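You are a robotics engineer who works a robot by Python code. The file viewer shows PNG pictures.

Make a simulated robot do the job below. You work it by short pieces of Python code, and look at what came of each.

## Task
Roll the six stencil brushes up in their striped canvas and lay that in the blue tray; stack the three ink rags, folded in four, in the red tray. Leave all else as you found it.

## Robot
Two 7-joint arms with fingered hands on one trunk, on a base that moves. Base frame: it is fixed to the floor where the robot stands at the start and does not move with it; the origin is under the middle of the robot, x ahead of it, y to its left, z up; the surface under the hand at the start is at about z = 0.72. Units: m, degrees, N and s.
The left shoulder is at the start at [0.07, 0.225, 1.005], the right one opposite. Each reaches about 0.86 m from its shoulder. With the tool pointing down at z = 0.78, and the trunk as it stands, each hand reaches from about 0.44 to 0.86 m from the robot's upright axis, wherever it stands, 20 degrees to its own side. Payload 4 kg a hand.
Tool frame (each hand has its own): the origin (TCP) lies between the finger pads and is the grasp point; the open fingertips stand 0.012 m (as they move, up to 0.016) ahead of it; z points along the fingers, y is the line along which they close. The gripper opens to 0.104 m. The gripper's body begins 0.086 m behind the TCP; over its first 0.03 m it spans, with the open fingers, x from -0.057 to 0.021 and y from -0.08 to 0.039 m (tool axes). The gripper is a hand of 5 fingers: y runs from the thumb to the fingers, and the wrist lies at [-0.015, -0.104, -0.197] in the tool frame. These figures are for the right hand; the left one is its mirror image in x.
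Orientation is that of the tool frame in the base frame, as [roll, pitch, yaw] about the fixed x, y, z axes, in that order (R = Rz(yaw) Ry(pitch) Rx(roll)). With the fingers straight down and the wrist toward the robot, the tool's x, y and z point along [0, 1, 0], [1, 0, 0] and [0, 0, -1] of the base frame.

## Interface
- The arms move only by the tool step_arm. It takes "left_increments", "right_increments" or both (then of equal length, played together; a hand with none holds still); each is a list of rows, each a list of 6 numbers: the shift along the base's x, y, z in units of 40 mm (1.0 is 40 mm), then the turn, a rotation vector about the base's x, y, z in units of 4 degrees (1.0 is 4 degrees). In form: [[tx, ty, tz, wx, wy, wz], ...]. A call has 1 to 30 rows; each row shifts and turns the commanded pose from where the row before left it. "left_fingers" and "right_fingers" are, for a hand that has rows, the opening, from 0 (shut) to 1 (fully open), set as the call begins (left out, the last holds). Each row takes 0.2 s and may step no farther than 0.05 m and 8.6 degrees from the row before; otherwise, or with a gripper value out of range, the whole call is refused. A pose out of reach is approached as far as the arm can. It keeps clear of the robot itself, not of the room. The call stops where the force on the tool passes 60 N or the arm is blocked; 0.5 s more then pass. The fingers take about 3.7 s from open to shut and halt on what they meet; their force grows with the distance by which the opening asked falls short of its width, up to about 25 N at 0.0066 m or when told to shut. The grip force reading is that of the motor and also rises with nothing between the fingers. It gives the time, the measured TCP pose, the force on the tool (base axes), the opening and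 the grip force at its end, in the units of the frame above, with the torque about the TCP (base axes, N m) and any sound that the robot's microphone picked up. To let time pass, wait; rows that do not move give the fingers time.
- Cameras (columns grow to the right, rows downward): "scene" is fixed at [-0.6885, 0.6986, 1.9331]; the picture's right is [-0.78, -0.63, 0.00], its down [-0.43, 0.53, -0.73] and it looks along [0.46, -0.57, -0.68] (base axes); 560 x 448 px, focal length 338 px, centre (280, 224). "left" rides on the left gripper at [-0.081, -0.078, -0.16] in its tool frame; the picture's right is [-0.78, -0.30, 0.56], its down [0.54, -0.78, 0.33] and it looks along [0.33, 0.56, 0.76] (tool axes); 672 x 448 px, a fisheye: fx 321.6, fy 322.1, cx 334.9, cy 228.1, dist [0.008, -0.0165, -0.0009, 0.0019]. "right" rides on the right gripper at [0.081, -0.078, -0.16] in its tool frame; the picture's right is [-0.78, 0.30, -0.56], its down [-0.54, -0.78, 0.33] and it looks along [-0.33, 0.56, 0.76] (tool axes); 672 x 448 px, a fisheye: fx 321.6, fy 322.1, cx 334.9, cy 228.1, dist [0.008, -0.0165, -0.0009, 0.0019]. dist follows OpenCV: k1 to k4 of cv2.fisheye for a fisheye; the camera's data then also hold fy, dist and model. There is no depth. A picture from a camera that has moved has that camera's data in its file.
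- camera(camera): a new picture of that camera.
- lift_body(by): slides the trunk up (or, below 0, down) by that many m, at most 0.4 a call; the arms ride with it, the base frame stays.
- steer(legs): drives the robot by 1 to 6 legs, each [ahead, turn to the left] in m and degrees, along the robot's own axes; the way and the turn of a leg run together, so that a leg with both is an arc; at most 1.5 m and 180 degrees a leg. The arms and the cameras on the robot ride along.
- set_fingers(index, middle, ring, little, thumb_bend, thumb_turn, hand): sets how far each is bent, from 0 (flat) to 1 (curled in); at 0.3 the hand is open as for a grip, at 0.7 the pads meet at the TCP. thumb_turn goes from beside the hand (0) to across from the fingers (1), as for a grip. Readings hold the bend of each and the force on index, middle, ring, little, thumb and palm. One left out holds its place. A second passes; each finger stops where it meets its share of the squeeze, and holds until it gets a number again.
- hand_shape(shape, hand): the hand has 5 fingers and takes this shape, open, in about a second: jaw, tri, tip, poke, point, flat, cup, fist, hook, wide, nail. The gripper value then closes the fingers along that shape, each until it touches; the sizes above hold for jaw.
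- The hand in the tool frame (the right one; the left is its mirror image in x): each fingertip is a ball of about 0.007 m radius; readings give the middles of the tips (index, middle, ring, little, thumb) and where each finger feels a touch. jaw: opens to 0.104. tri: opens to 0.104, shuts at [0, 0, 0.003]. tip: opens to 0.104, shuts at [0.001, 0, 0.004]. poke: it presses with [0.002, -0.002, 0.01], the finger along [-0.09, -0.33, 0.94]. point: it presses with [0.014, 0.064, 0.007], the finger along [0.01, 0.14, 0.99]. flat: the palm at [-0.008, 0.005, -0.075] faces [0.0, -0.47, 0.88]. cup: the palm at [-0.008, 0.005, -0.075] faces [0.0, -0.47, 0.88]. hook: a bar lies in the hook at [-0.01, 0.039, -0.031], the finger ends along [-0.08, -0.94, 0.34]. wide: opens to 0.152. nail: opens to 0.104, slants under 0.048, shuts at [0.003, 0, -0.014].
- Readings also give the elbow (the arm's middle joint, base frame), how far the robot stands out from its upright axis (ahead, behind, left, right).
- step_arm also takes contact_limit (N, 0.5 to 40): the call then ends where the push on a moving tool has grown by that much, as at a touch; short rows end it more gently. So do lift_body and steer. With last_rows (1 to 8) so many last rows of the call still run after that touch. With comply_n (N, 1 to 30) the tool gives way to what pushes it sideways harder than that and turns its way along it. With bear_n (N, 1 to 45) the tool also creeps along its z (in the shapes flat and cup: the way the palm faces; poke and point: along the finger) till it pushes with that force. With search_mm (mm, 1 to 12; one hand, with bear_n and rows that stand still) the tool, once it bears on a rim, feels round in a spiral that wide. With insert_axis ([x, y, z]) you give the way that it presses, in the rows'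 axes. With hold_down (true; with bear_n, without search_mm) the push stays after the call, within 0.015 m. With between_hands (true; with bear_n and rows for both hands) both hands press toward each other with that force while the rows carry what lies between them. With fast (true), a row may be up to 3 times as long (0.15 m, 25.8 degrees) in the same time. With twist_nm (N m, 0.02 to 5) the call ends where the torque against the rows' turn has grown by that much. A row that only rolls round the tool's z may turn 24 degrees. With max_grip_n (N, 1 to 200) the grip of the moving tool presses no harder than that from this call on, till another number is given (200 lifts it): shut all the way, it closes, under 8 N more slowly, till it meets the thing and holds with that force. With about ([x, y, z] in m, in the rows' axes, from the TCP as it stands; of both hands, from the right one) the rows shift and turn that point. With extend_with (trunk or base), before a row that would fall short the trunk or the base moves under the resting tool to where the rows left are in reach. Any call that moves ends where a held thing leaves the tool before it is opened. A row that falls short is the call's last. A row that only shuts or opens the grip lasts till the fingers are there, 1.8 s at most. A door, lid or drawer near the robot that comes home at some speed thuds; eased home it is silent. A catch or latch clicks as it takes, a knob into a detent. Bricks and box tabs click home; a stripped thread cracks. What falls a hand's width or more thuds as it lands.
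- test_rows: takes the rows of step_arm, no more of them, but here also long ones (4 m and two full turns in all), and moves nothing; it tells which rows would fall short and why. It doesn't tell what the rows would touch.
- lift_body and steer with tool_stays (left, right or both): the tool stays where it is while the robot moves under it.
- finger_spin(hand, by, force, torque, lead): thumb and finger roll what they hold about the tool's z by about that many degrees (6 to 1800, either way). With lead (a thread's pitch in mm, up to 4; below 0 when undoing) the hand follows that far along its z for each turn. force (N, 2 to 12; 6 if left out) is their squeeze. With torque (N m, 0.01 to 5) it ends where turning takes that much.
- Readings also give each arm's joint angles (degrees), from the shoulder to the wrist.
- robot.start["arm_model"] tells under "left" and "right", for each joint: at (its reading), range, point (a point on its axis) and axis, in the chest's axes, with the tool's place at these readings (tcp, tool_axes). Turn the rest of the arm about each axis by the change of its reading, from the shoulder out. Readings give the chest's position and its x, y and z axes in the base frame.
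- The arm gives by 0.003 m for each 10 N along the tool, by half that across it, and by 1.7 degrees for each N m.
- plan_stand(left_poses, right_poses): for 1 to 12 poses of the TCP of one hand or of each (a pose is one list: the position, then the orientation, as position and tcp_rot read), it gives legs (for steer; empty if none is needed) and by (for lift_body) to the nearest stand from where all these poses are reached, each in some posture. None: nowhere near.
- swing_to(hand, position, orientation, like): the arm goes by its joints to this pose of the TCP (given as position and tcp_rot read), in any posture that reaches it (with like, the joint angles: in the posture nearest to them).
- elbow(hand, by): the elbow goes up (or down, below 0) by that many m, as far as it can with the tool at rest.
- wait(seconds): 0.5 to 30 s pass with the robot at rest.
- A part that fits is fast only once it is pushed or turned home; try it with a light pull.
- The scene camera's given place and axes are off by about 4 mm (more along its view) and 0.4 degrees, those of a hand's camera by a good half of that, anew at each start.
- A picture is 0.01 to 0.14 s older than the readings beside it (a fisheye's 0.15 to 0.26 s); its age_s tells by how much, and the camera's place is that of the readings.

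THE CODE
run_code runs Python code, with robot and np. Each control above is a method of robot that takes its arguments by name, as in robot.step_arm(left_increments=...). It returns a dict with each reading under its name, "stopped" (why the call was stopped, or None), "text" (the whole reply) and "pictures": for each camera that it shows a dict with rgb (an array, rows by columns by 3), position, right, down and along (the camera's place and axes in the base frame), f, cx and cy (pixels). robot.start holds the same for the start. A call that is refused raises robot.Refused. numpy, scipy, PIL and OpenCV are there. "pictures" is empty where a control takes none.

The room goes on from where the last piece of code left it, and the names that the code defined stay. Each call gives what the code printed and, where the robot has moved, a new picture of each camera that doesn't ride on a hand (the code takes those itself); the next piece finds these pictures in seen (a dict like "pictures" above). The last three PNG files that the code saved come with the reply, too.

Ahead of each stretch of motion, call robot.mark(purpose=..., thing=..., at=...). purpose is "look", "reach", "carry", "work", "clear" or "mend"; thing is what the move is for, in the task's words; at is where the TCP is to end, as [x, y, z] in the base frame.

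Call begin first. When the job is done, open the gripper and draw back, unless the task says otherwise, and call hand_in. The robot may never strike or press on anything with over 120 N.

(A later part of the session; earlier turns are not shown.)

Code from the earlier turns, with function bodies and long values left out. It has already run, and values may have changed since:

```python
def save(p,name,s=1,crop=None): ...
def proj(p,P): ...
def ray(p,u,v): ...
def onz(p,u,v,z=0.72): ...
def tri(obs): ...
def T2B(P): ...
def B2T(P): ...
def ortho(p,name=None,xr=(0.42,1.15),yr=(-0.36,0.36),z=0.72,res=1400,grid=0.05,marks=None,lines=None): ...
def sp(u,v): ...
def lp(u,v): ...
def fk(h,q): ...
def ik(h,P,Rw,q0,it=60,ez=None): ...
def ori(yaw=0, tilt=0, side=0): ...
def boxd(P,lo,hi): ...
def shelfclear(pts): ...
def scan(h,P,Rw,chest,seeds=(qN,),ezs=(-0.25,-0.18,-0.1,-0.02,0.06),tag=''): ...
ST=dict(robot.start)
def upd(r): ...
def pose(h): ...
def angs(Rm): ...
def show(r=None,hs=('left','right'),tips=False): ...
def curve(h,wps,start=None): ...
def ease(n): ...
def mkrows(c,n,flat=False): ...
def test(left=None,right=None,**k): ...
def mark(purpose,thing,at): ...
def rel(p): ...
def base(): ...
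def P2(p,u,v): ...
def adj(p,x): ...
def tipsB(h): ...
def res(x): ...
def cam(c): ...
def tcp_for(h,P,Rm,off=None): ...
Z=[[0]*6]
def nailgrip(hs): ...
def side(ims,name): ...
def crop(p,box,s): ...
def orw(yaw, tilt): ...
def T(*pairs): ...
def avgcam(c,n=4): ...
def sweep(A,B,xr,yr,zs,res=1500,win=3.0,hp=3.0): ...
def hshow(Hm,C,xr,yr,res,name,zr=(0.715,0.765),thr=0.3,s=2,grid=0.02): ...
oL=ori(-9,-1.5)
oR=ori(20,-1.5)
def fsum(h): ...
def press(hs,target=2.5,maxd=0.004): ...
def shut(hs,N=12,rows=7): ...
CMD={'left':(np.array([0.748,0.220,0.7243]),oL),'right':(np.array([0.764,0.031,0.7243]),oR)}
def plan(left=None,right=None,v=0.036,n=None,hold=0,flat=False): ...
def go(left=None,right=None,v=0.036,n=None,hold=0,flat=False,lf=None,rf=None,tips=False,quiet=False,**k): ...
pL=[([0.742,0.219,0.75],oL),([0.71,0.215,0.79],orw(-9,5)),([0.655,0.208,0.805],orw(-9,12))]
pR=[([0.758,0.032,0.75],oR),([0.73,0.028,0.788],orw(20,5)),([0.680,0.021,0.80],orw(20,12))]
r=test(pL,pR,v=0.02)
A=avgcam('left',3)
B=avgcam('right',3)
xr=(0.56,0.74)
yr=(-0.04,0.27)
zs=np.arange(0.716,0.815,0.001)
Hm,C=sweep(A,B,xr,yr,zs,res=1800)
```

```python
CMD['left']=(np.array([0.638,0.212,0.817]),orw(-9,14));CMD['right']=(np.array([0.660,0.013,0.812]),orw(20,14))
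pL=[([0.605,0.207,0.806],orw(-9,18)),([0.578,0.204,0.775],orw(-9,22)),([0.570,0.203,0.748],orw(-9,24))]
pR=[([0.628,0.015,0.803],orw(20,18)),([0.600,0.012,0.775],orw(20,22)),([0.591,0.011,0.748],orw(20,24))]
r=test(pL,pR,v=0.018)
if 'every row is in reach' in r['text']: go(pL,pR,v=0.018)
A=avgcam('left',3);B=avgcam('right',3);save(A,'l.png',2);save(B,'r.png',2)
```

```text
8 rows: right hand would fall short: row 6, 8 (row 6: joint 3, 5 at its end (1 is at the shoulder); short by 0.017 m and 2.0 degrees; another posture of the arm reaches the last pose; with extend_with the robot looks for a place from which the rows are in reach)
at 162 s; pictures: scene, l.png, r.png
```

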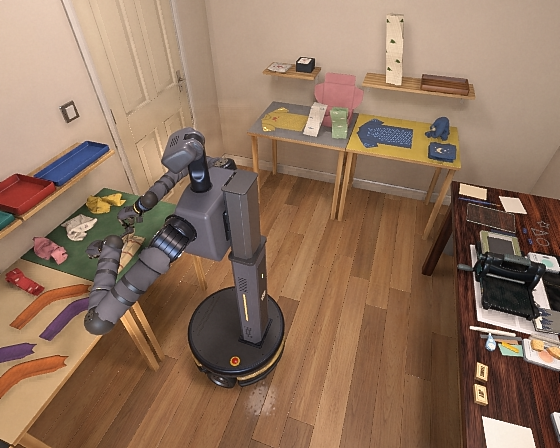

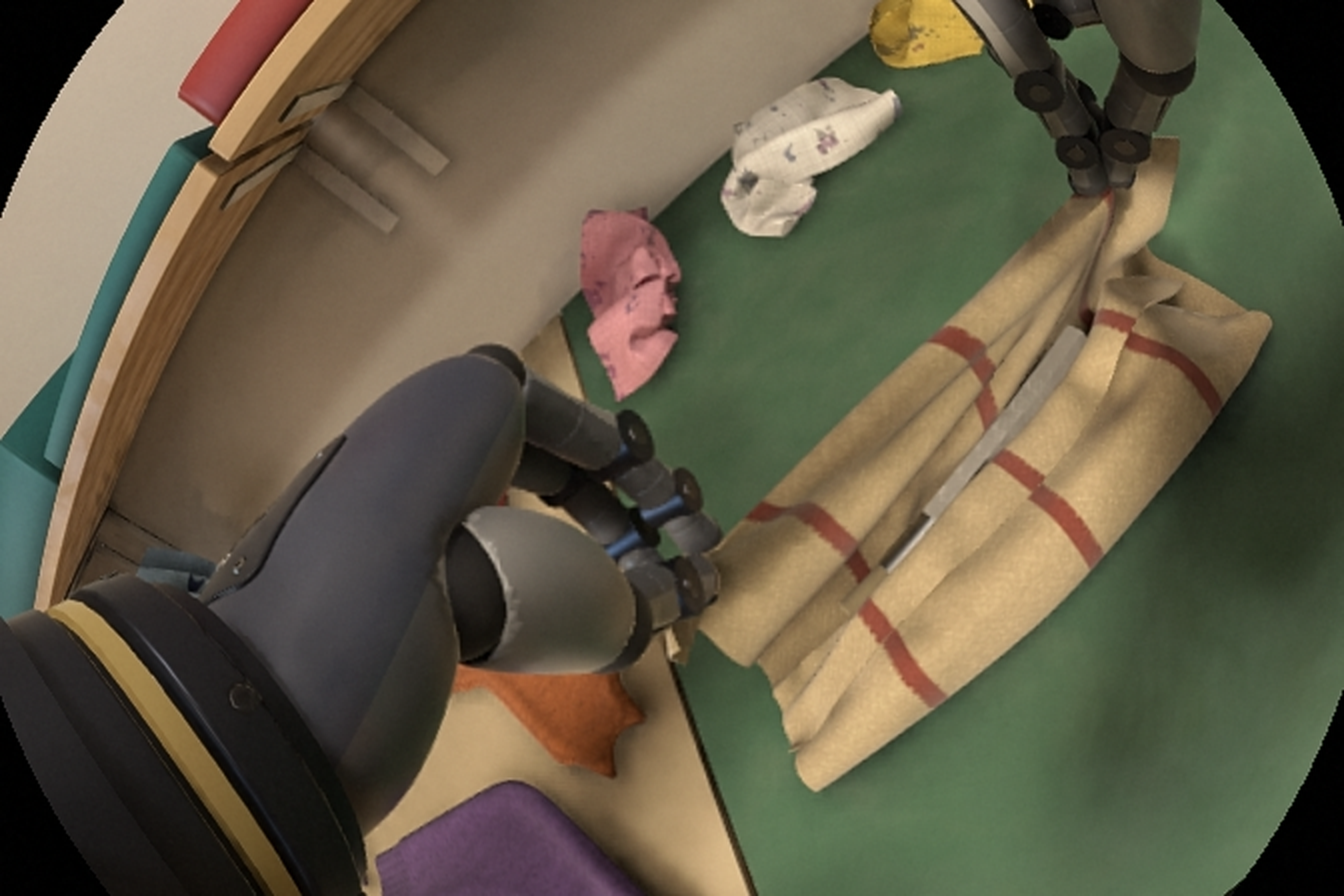

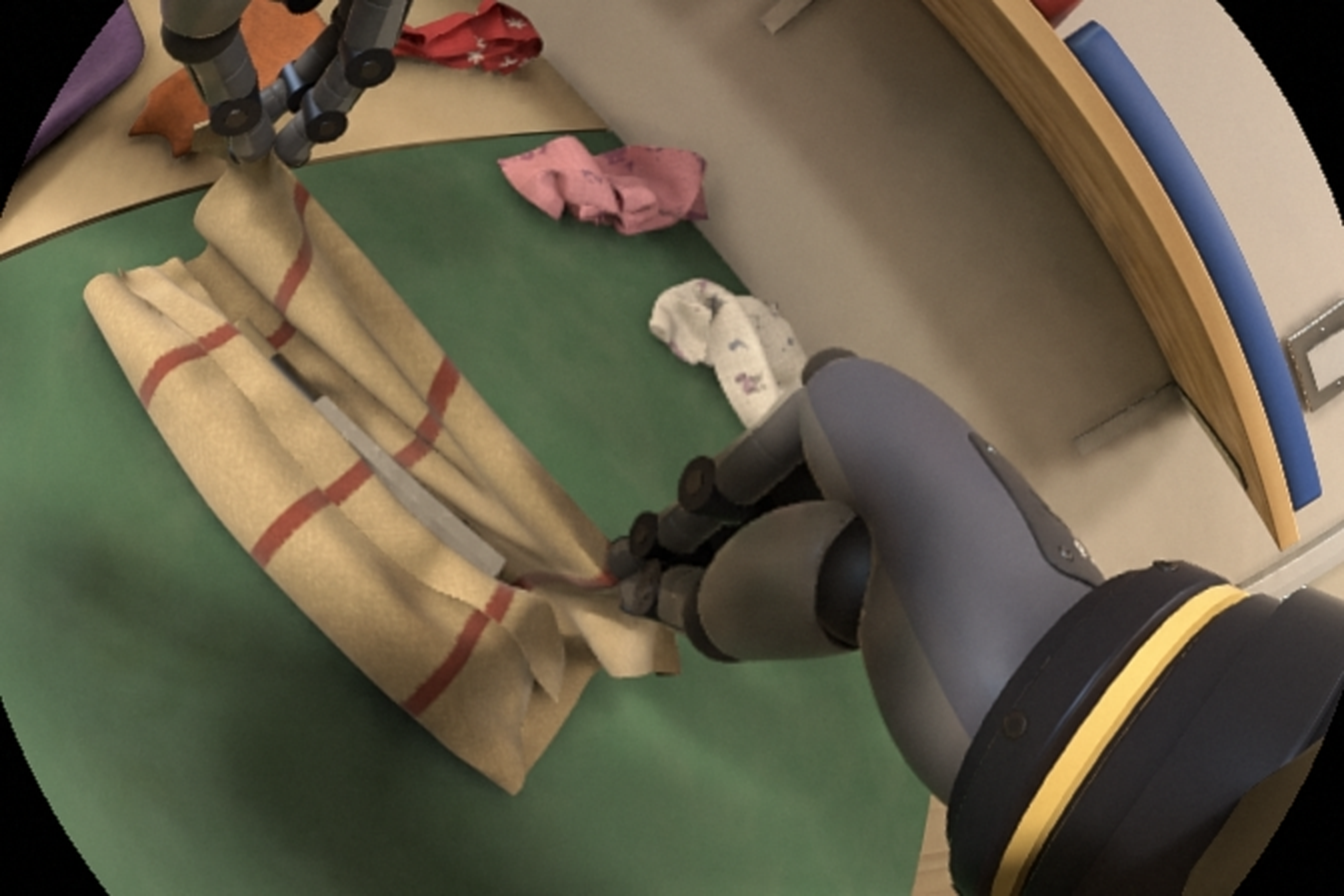

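```python
pL=[([0.605,0.207,0.806],orw(-9,13)),([0.578,0.204,0.775],orw(-9,11)),([0.570,0.203,0.748],orw(-9,10))]
pR=[([0.628,0.015,0.803],orw(20,9)),([0.600,0.012,0.775],orw(20,4)),([0.591,0.011,0.748],orw(20,2))]
r=test(pL,pR,v=0.018)
if 'every row is in reach' in r['text']: go(pL,pR,v=0.018)
A=avgcam('left',3);B=avgcam('right',3);save(A,'l.png',2);save(B,'r.png',2)
```

```text
8 rows: every row is in reach
left [0.5701 0.2028 0.7479] [-9.1 10.1  1.5] F [7.8, -2.1, -3.7] w 0.0 gf 11.8 [0.0, 0.0, 0.0, 0.1, 0.1, 0.0] q [ 27  55 -61 134   6 -72  65] elb [0.31 0.52 0.92]
right [0.5904 0.011  0.7486] [19.7  2.1 -0.9] F [-0.8, 4.2, 0.1] w 0.0 gf 12.2 [0.0, 0.1, 0.1, 0.1, 0.0, 0.1] q [  66   31  -95  120 -154   75 -103] elb [ 0.47 -0.35  0.98]
t 164.0
at 165 s; pictures: scene, l.png, r.png
```

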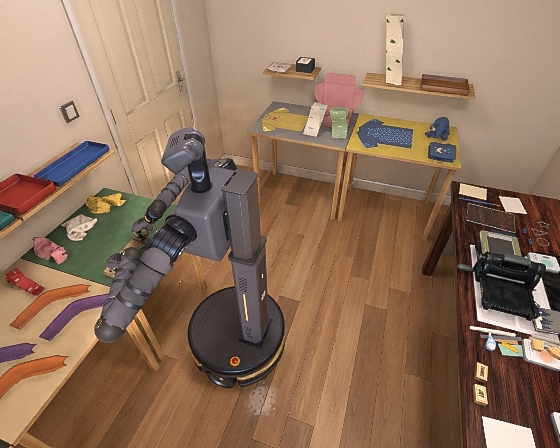

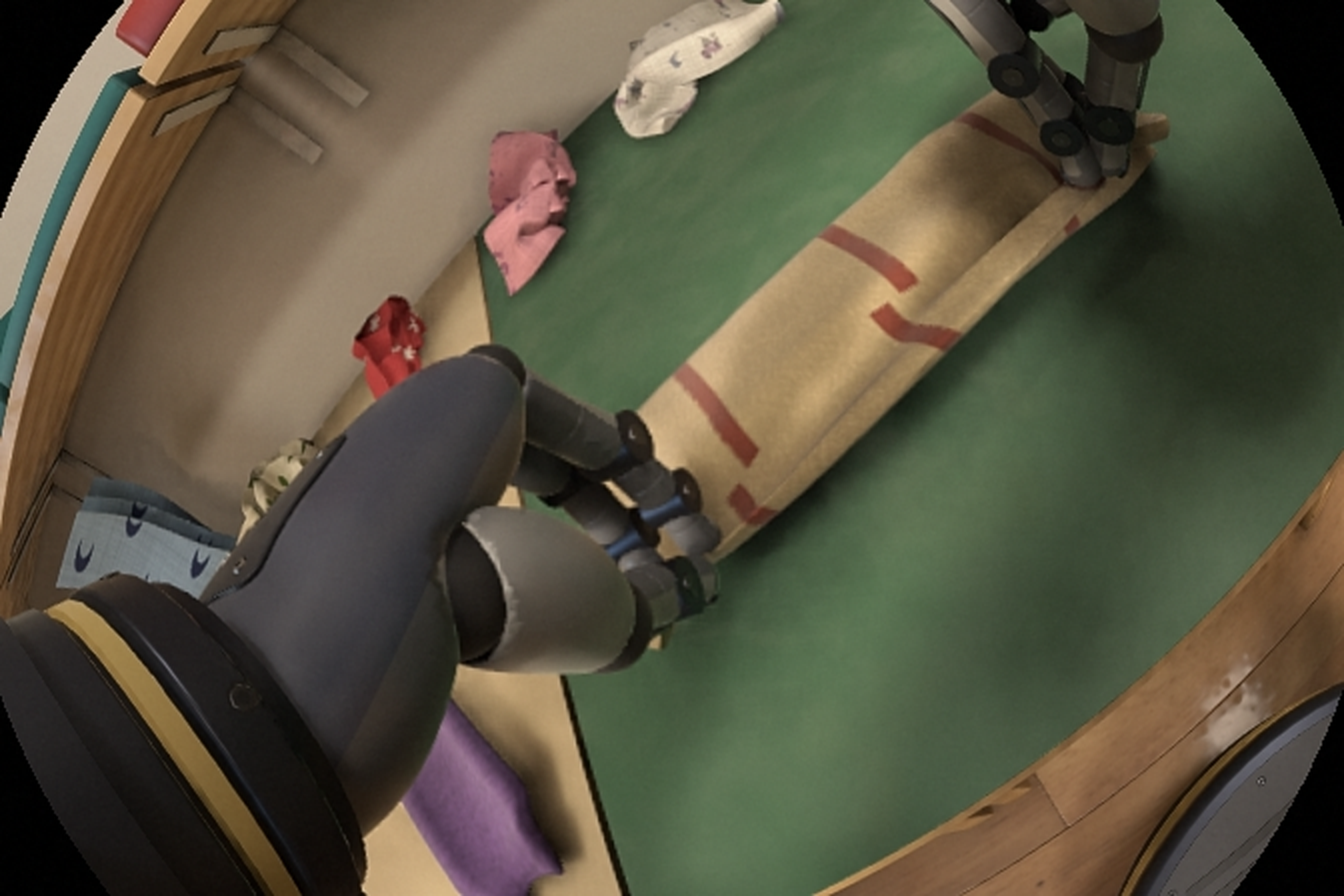

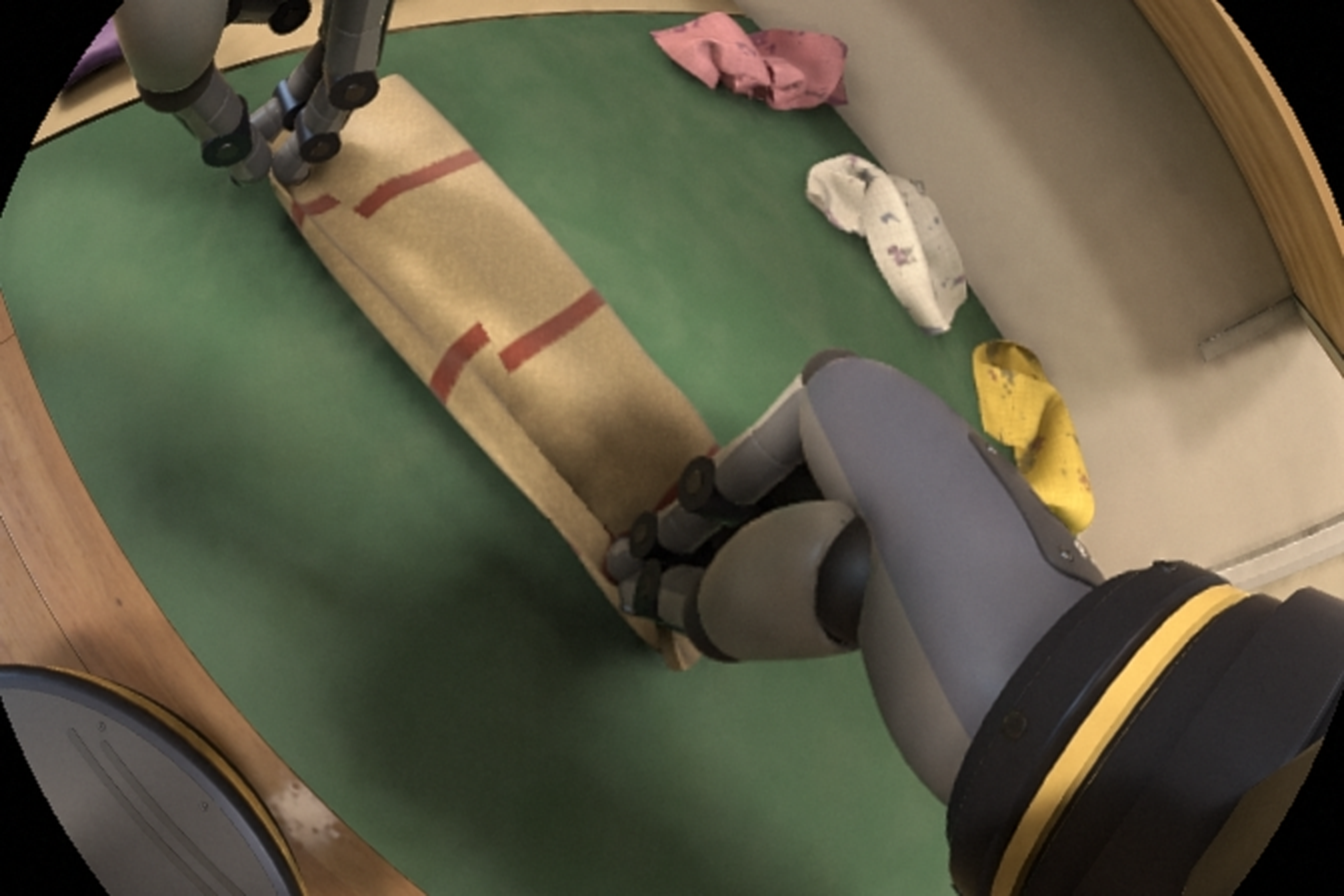

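```python
a2,b2=A,B
T(('s2 front',826,232,598,297),('s2 under hem',912,286,504,363),('s2 edge',877,310,484,333),('s2 apex',953,341,438,393),('s3 front',681,371,476,156),('s3 under',752,458,360,211),('s3 edge',734,492,336,201),('s3 apex',766,519,297,214))
xr=(0.54,0.72);yr=(-0.04,0.27);zs=np.arange(0.716,0.775,0.001)
Hm,C=sweep(A,B,xr,yr,zs,res=1800)
hshow(Hm,C,xr,yr,1800,'h.png',zr=(0.715,0.775))
def prof(Hm,C,xr,yr,res,vs,us):
    print('u    ',' '.join('%4d'%round(u*1000) for u in us))
    for v in vs:
        j=int((yr[1]-v)*res);print('%.3f'%v,' '.join('%4d'%round((np.median(Hm[int((xr[1]-u)*res),j-8:j+9])-0.72)*1000) for u in us))
prof(Hm,C,xr,yr,1800,(0.05,0.08,0.11,0.14,0.17),np.arange(0.56,0.68,0.005))
```

```text
s2 front [0.6497 0.0937 0.746 ] [-0.1 -0.1]
s2 under hem [0.5979 0.0917 0.7469] [ 0.1 -0. ]
s2 edge [0.6014 0.1043 0.7449] [1.2 0.5]
s2 apex [0.5752 0.0961 0.7421] [-0.4 -0.2]
s3 front [0.6512 0.1695 0.7425] [-0.1 -0.1]
s3 under [0.5941 0.1652 0.7411] [ 0. -0.]
s3 edge [0.5934 0.1774 0.7346] [0.6 0.3]
s3 apex [0.5714 0.1717 0.7432] [-1.7 -0.9]
u      560  565  570  575  580  585  590  595  600  605  610  615  620  625  630  635  640  645  650  655  660  665  670  675
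0.050   11   44   11   15   11   25   25   23   19   29   28   21   29   29   29   30   30   31   30   27   -2   -1   36   26
0.080    4   28   22   20   20   25   25   22   28   30   30   30   29    8   28   28   29   29   28   26   36    2    1   18
0.110   21   26   21   20   24   22   22   22   26   29   18   29   29    3    3   29   28   28   27   26   23   51   49   53
0.140    8   24   21   21   25   22   21   23   17   10   41   28   29   29   29   34   30   27   26   25   23   20   18    2
0.170   39   22   19   17   37   18   18   20   25   27   27   27   27   27   27   26   26   26   26   24   42   34   33   13
at 165 s; pictures: h.png
```

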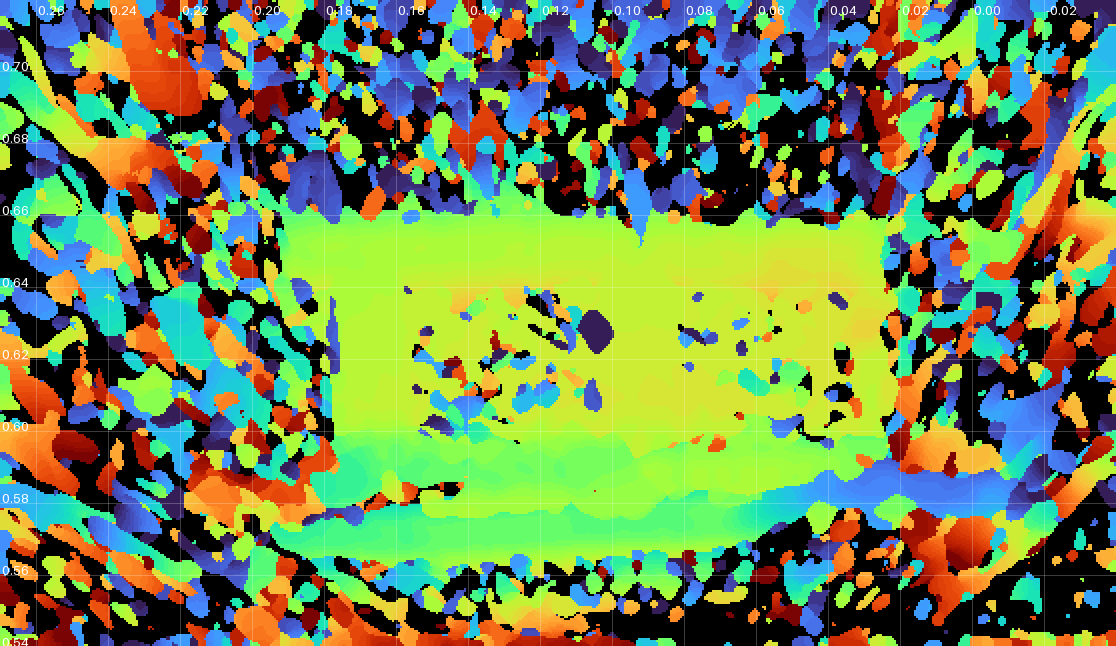

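```python
mark('work','striped canvas',[0.665,0.02,0.84])
pL=[([0.580,0.204,0.785],orw(-9,8)),([0.612,0.207,0.825],orw(-9,5)),([0.643,0.210,0.846],orw(-9,3))]
pR=[([0.601,0.013,0.785],orw(20,2)),([0.633,0.017,0.822],orw(20,2)),([0.664,0.020,0.840],orw(20,2))]
r=test(pL,pR,v=0.02)
if 'every row is in reach' in r['text']: go(pL,pR,v=0.02)
A=avgcam('left',3);B=avgcam('right',3);save(A,'l.png',2);save(B,'r.png',2)
```

```text
9 rows: every row is in reach
left [0.6431 0.2106 0.8451] [-9.1  2.7  0.7] F [3.9, -0.1, -3.6] w 0.0 gf 12.2 [0.0, 0.1, 0.0, 0.0, 0.0, 0.1] q [ 48  50 -52 125  38 -84  52] elb [0.38 0.5  0.95]
right [0.664  0.0192 0.8389] [20.1  1.6 -0.8] F [-0.6, 3.0, -0.4] w 0.0 gf 11.4 [0.0, 0.0, 0.0, 0.1, 0.0, 0.1] q [  77   29  -86  110 -136   74 -115] elb [ 0.49 -0.33  1.03]
t 167.3
at 168 s; pictures: scene, l.png, r.png
```

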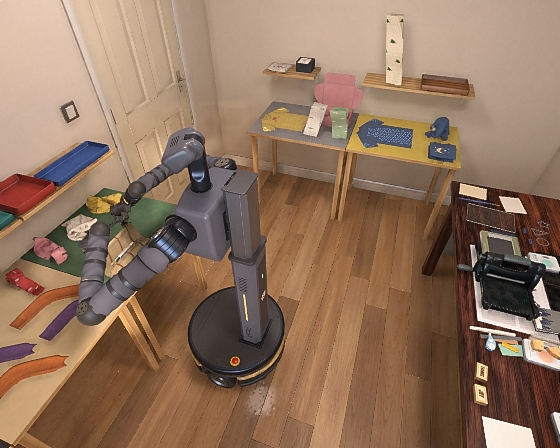

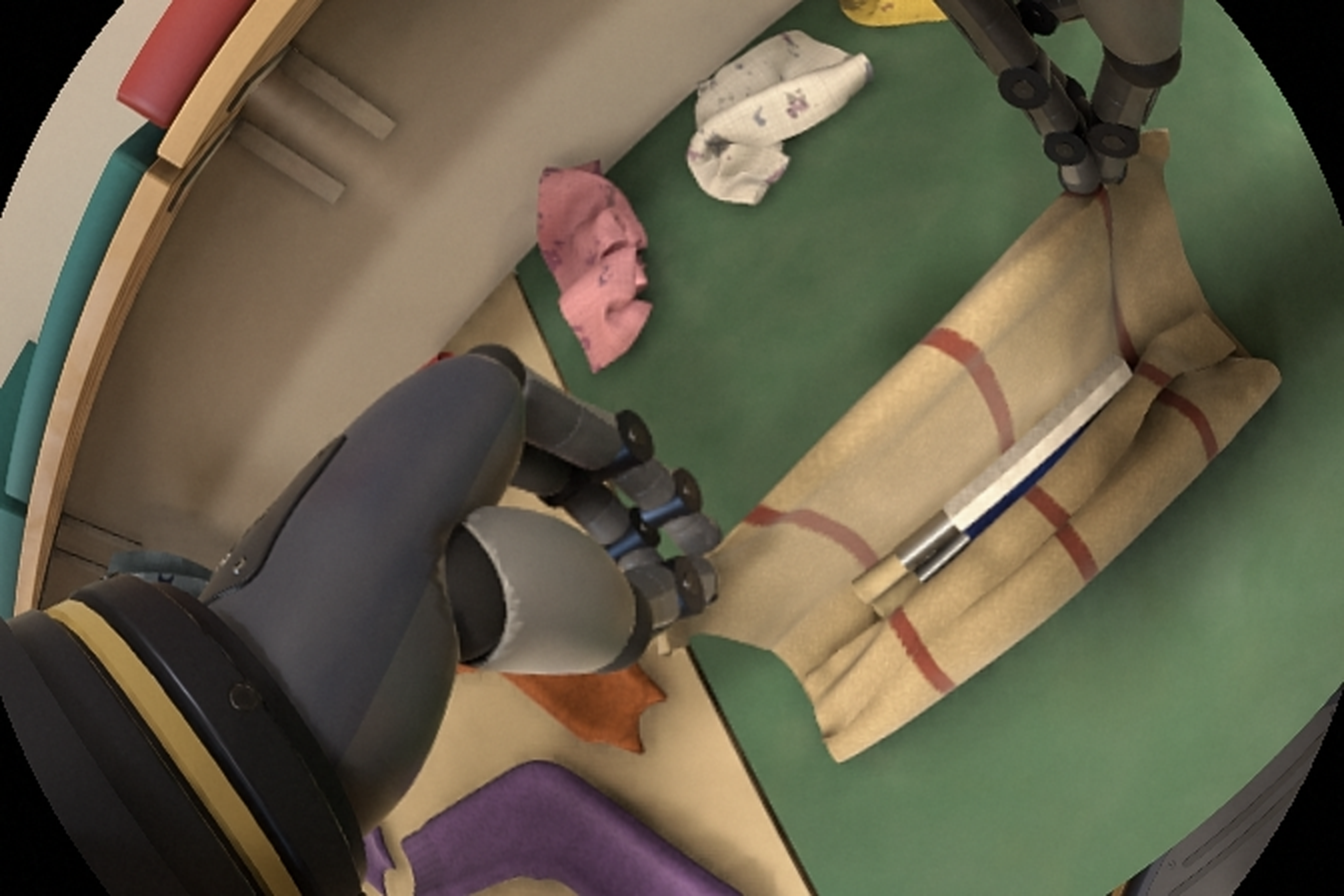

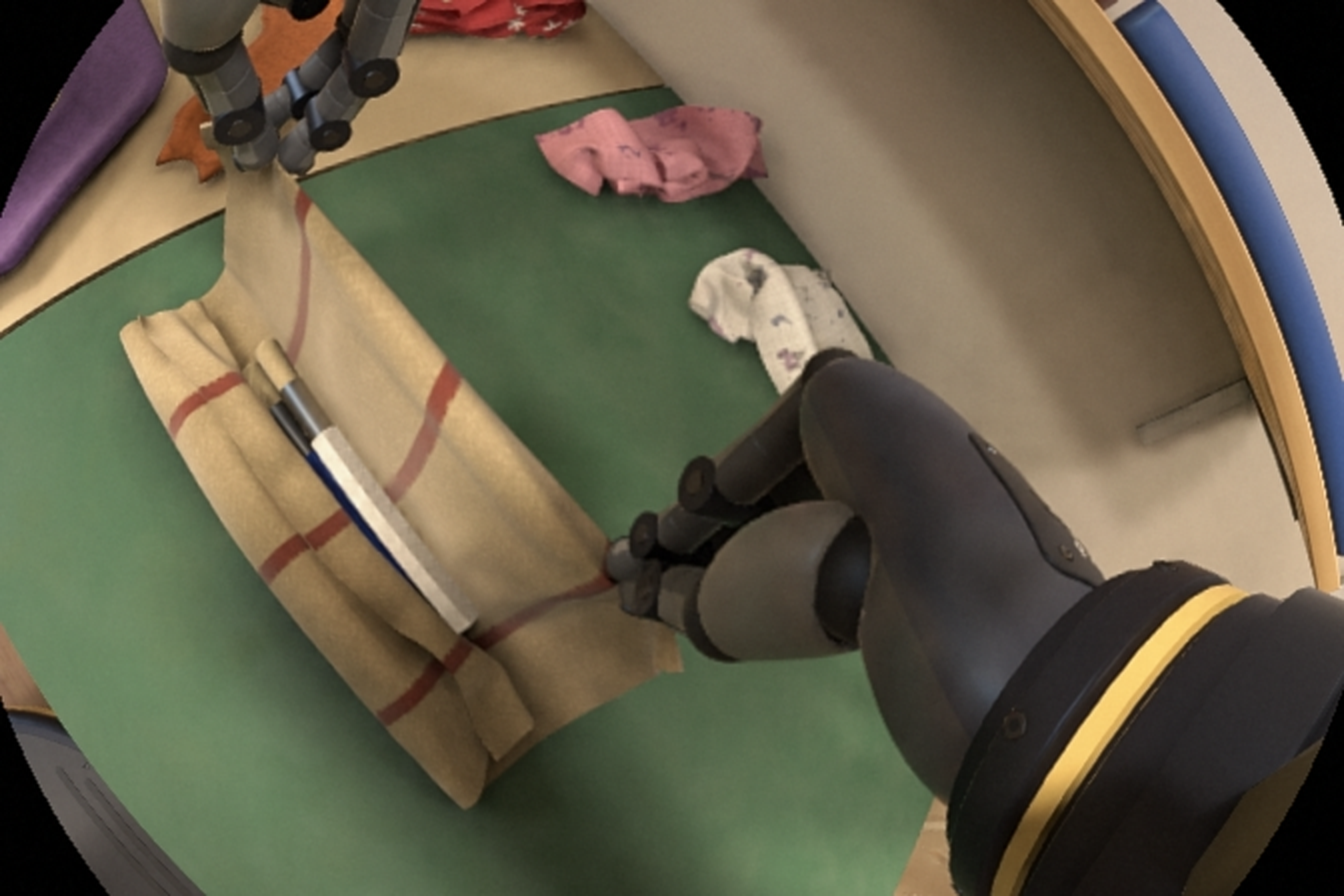

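```python
a2,b2=A,B
T(('white end',1124,365,468,625),('white ferrule',952,522,322,436),('white tip',860,587,265,345),('blue ferrule',966,538,312,452),('s2 apex',1031,492,346,516),('s2 hem',1062,525,311,541),('s2 back',1090,576,266,578),
('s3 apex',897,614,238,378),('s3 back',946,688,174,430),('s1 apex',1141,369,466,643),('s1 hem',1167,385,447,667),('s1 back',1210,455,385,720),('s2 top',935,335,452,370))
xr=(0.56,0.74);yr=(-0.04,0.27);zs=np.arange(0.716,0.785,0.001)
Hm,C=sweep(A,B,xr,yr,zs,res=1800)
hshow(Hm,C,xr,yr,1800,'h.png',zr=(0.715,0.785))
prof(Hm,C,xr,yr,1800,(0.05,0.08,0.11,0.14,0.17),np.arange(0.58,0.68,0.005))
```

```text
white end [0.6372 0.0377 0.7486] [0. 0.]
white ferrule [0.6412 0.1363 0.7428] [ 0. -0.]
white tip [0.6411 0.1818 0.7516] [0.6 0.6]
blue ferrule [0.6362 0.1358 0.7315] [-0.5 -0.5]
s2 apex [0.6288 0.1034 0.7411] [-0.2 -0.2]
s2 hem [0.609  0.1035 0.7457] [-0.5 -0.6]
s2 back [0.588  0.1056 0.7288] [0.1 0.1]
s3 apex [0.6234 0.1762 0.7488] [0.2 0.2]
s3 back [0.5902 0.1791 0.7322] [-0.2 -0.3]
s1 apex [0.6318 0.0326 0.7459] [-0.3 -0.3]
s1 hem [0.6177 0.0317 0.7498] [-0.4 -0.4]
s1 back [0.5879 0.0307 0.7256] [0.1 0.1]
s2 top [0.6521 0.1064 0.8401] [-0.5 -0.5]
u      580  585  590  595  600  605  610  615  620  625  630  635  640  645  650  655  660  665  670  675  680
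0.050   24   18   11   30   31   31   29   24   26   38   35   37   28   51   40   11   -4   55   53   11   43
0.080   31   24   10   28   31   31   27    5   49   39   36   31   33   31   25   15   10    8   22   31   57
0.110   30   19   22   28   30   30   29   27   26   29   41   33   30   34   29   28   16   24   17   -1   13
0.140   29   19   14   27   30   40   31   51   42   30   20   43   41   31   27   25   25   60   51   43   24
0.170   35   19   18   25   29   29   29   29   29   28   38   36   33   28   24   14   55   12   37   61   65
at 168 s; pictures: h.png
```

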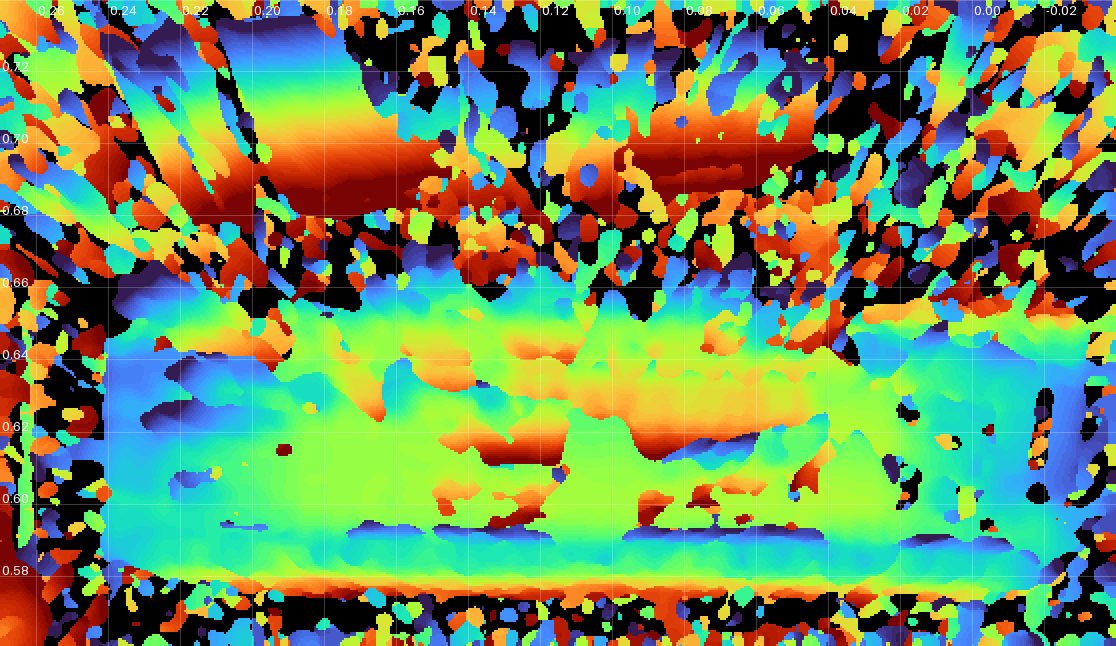

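```python
mark('mend','striped canvas',[0.60,0.02,0.90])
pL=[([0.622,0.211,0.872],orw(-9,3))]
pR=[([0.636,0.019,0.866],orw(20,2))]
go(pL,pR,n=6)
A=avgcam('left',2);B=avgcam('right',2);save(A,'l.png',3,(300,60,672,448));save(B,'r.png',3,(0,60,372,448))
```

```text
left [0.622  0.2109 0.8715] [-9.   3.1  0.2] F [8.5, -0.4, -3.9] w 0.0 gf 11.6 [0.0, 0.1, 0.1, 0.0, 0.1, 0.0] q [ 49  51 -49 130  41 -87  54] elb [0.38 0.51 0.96]
right [0.6366 0.0195 0.8661] [20.1  2.  -0.5] F [0.6, 4.0, 0.0] w 0.0 gf 11.9 [0.0, 0.1, 0.0, 0.1, 0.0, 0.0] q [  79   30  -84  117 -135   79 -112] elb [ 0.49 -0.34  1.04]
t 169.2
at 169 s; pictures: scene, l.png, r.png
```

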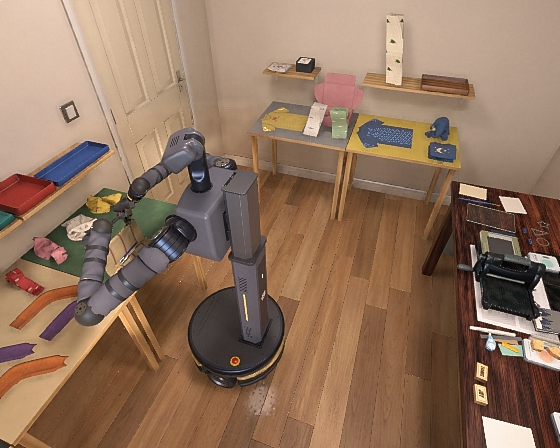

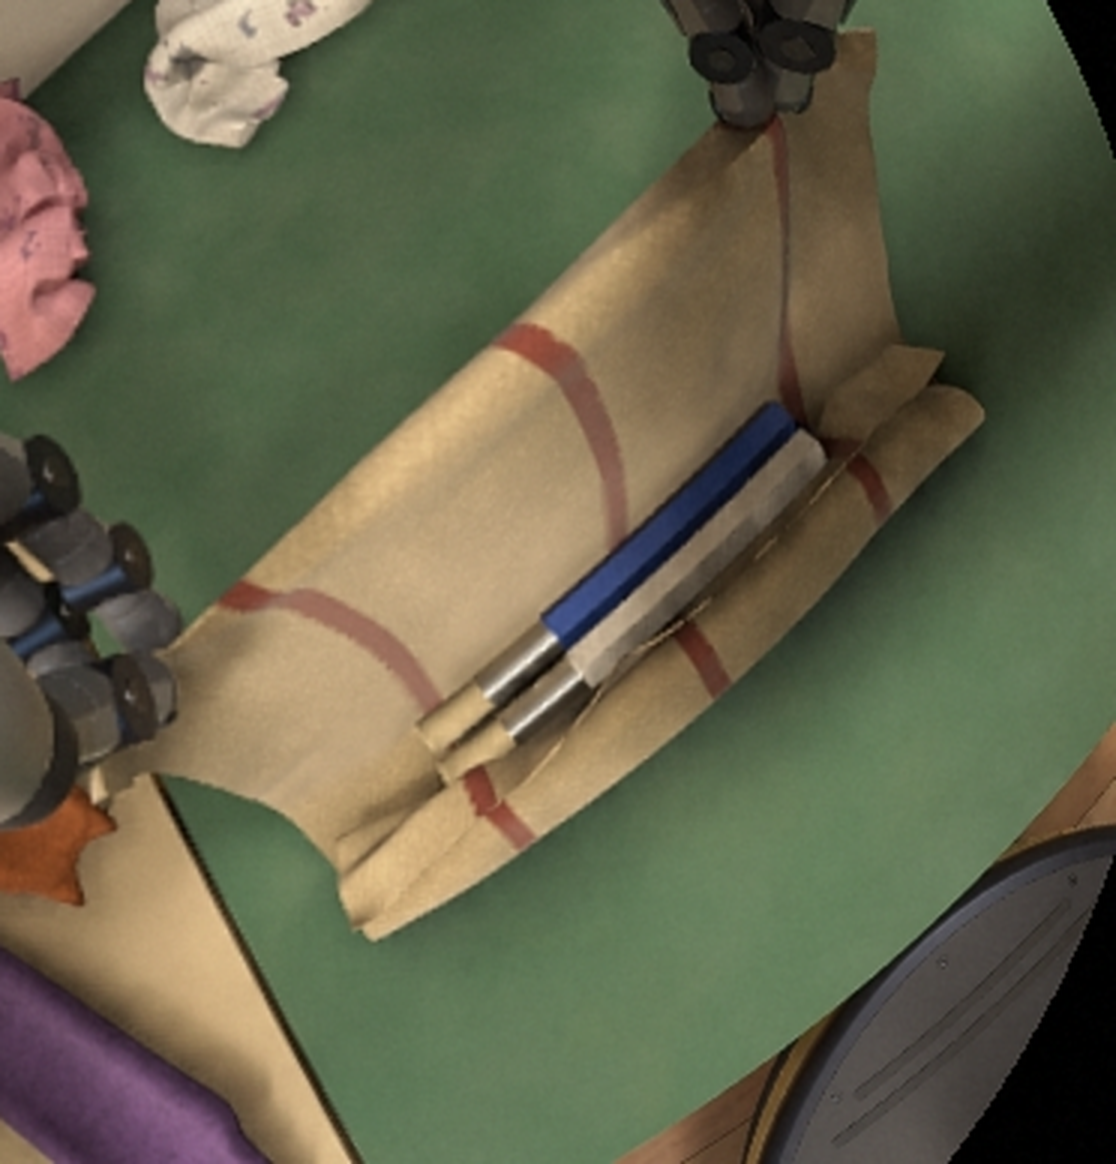

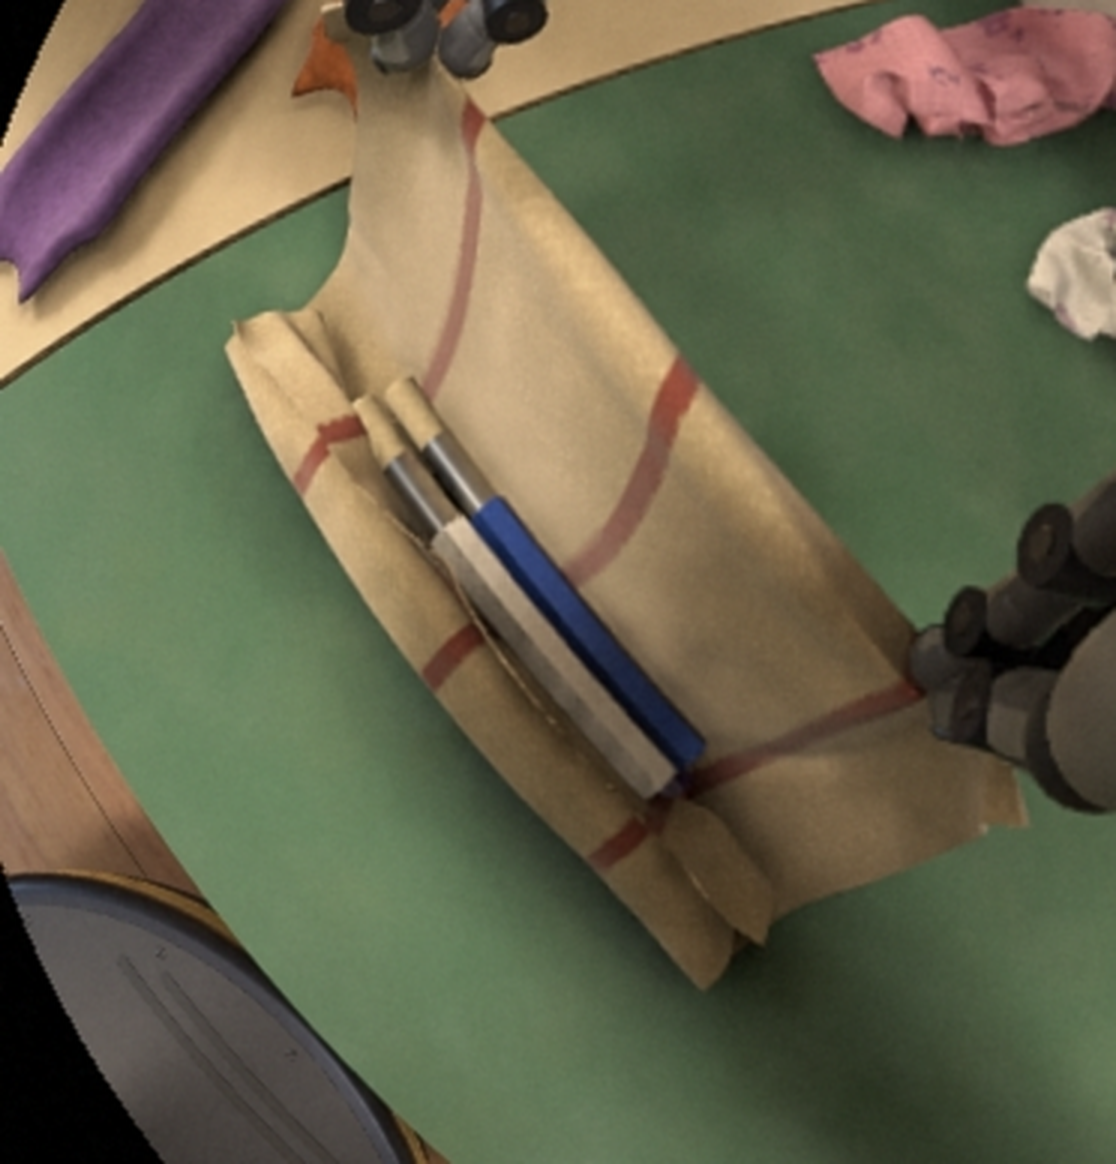

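```python
def T3(A,B,oa,ob,s,*pairs):
    out={}
    for k,ua,va,ub,vb in pairs:
        X,e=tri([(A,oa[0]+(ua+.5)/s-.5,oa[1]+(va+.5)/s-.5),(B,ob[0]+(ub+.5)/s-.5,ob[1]+(vb+.5)/s-.5)]);out[k]=B2T(X);print(k,np.round(B2T(X),4),e[0])
    return out
_=T3(A,B,(300,60),(0,60),3,('white end',812,445,662,785),('white ferrule',583,672,448,527),('blue end',782,412,692,757),('blue ferrule',552,632,487,508),('s2 edge',685,632,474,633),('s2 back',720,690,428,680),
('s3 edge',484,808,326,435),('s3 back',528,843,300,485),('s1 edge',858,458,655,825),('s1 back',882,512,598,862),('R back',984,412,706,990),('R hem corner',942,353,764,944),('L back',372,938,227,347))
save(A,'l.png',6,(410,170,640,390));save(B,'r.png',6,(60,155,290,400))
```

```text
white end [0.6047 0.0375 0.7455] [-0.2 -0.2]
white ferrule [0.6014 0.1355 0.7507] [-0.7 -0.9]
blue end [0.6174 0.0376 0.7485] [0.2 0.3]
blue ferrule [0.6182 0.1351 0.7435] [ 0. -0.]
s2 edge [0.5892 0.106  0.7515] [0. 0.]
s2 back [0.5729 0.1064 0.7323] [0.  0.1]
s3 edge [0.5873 0.1809 0.7502] [ 0. -0.]
s3 back [0.5742 0.178  0.735 ] [-0.3 -0.4]
s1 edge [0.5922 0.0311 0.7486] [-1.3 -1.5]
s1 back [0.5758 0.0335 0.7368] [0.1 0.1]
R back [ 0.5716 -0.0168  0.7368] [0.1 0.2]
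R hem corner [ 0.5937 -0.0189  0.7428] [-0.1 -0.1]
L back [0.5776 0.2339 0.7335] [0.2 0.2]
at 169 s; pictures: l.png, r.png
```

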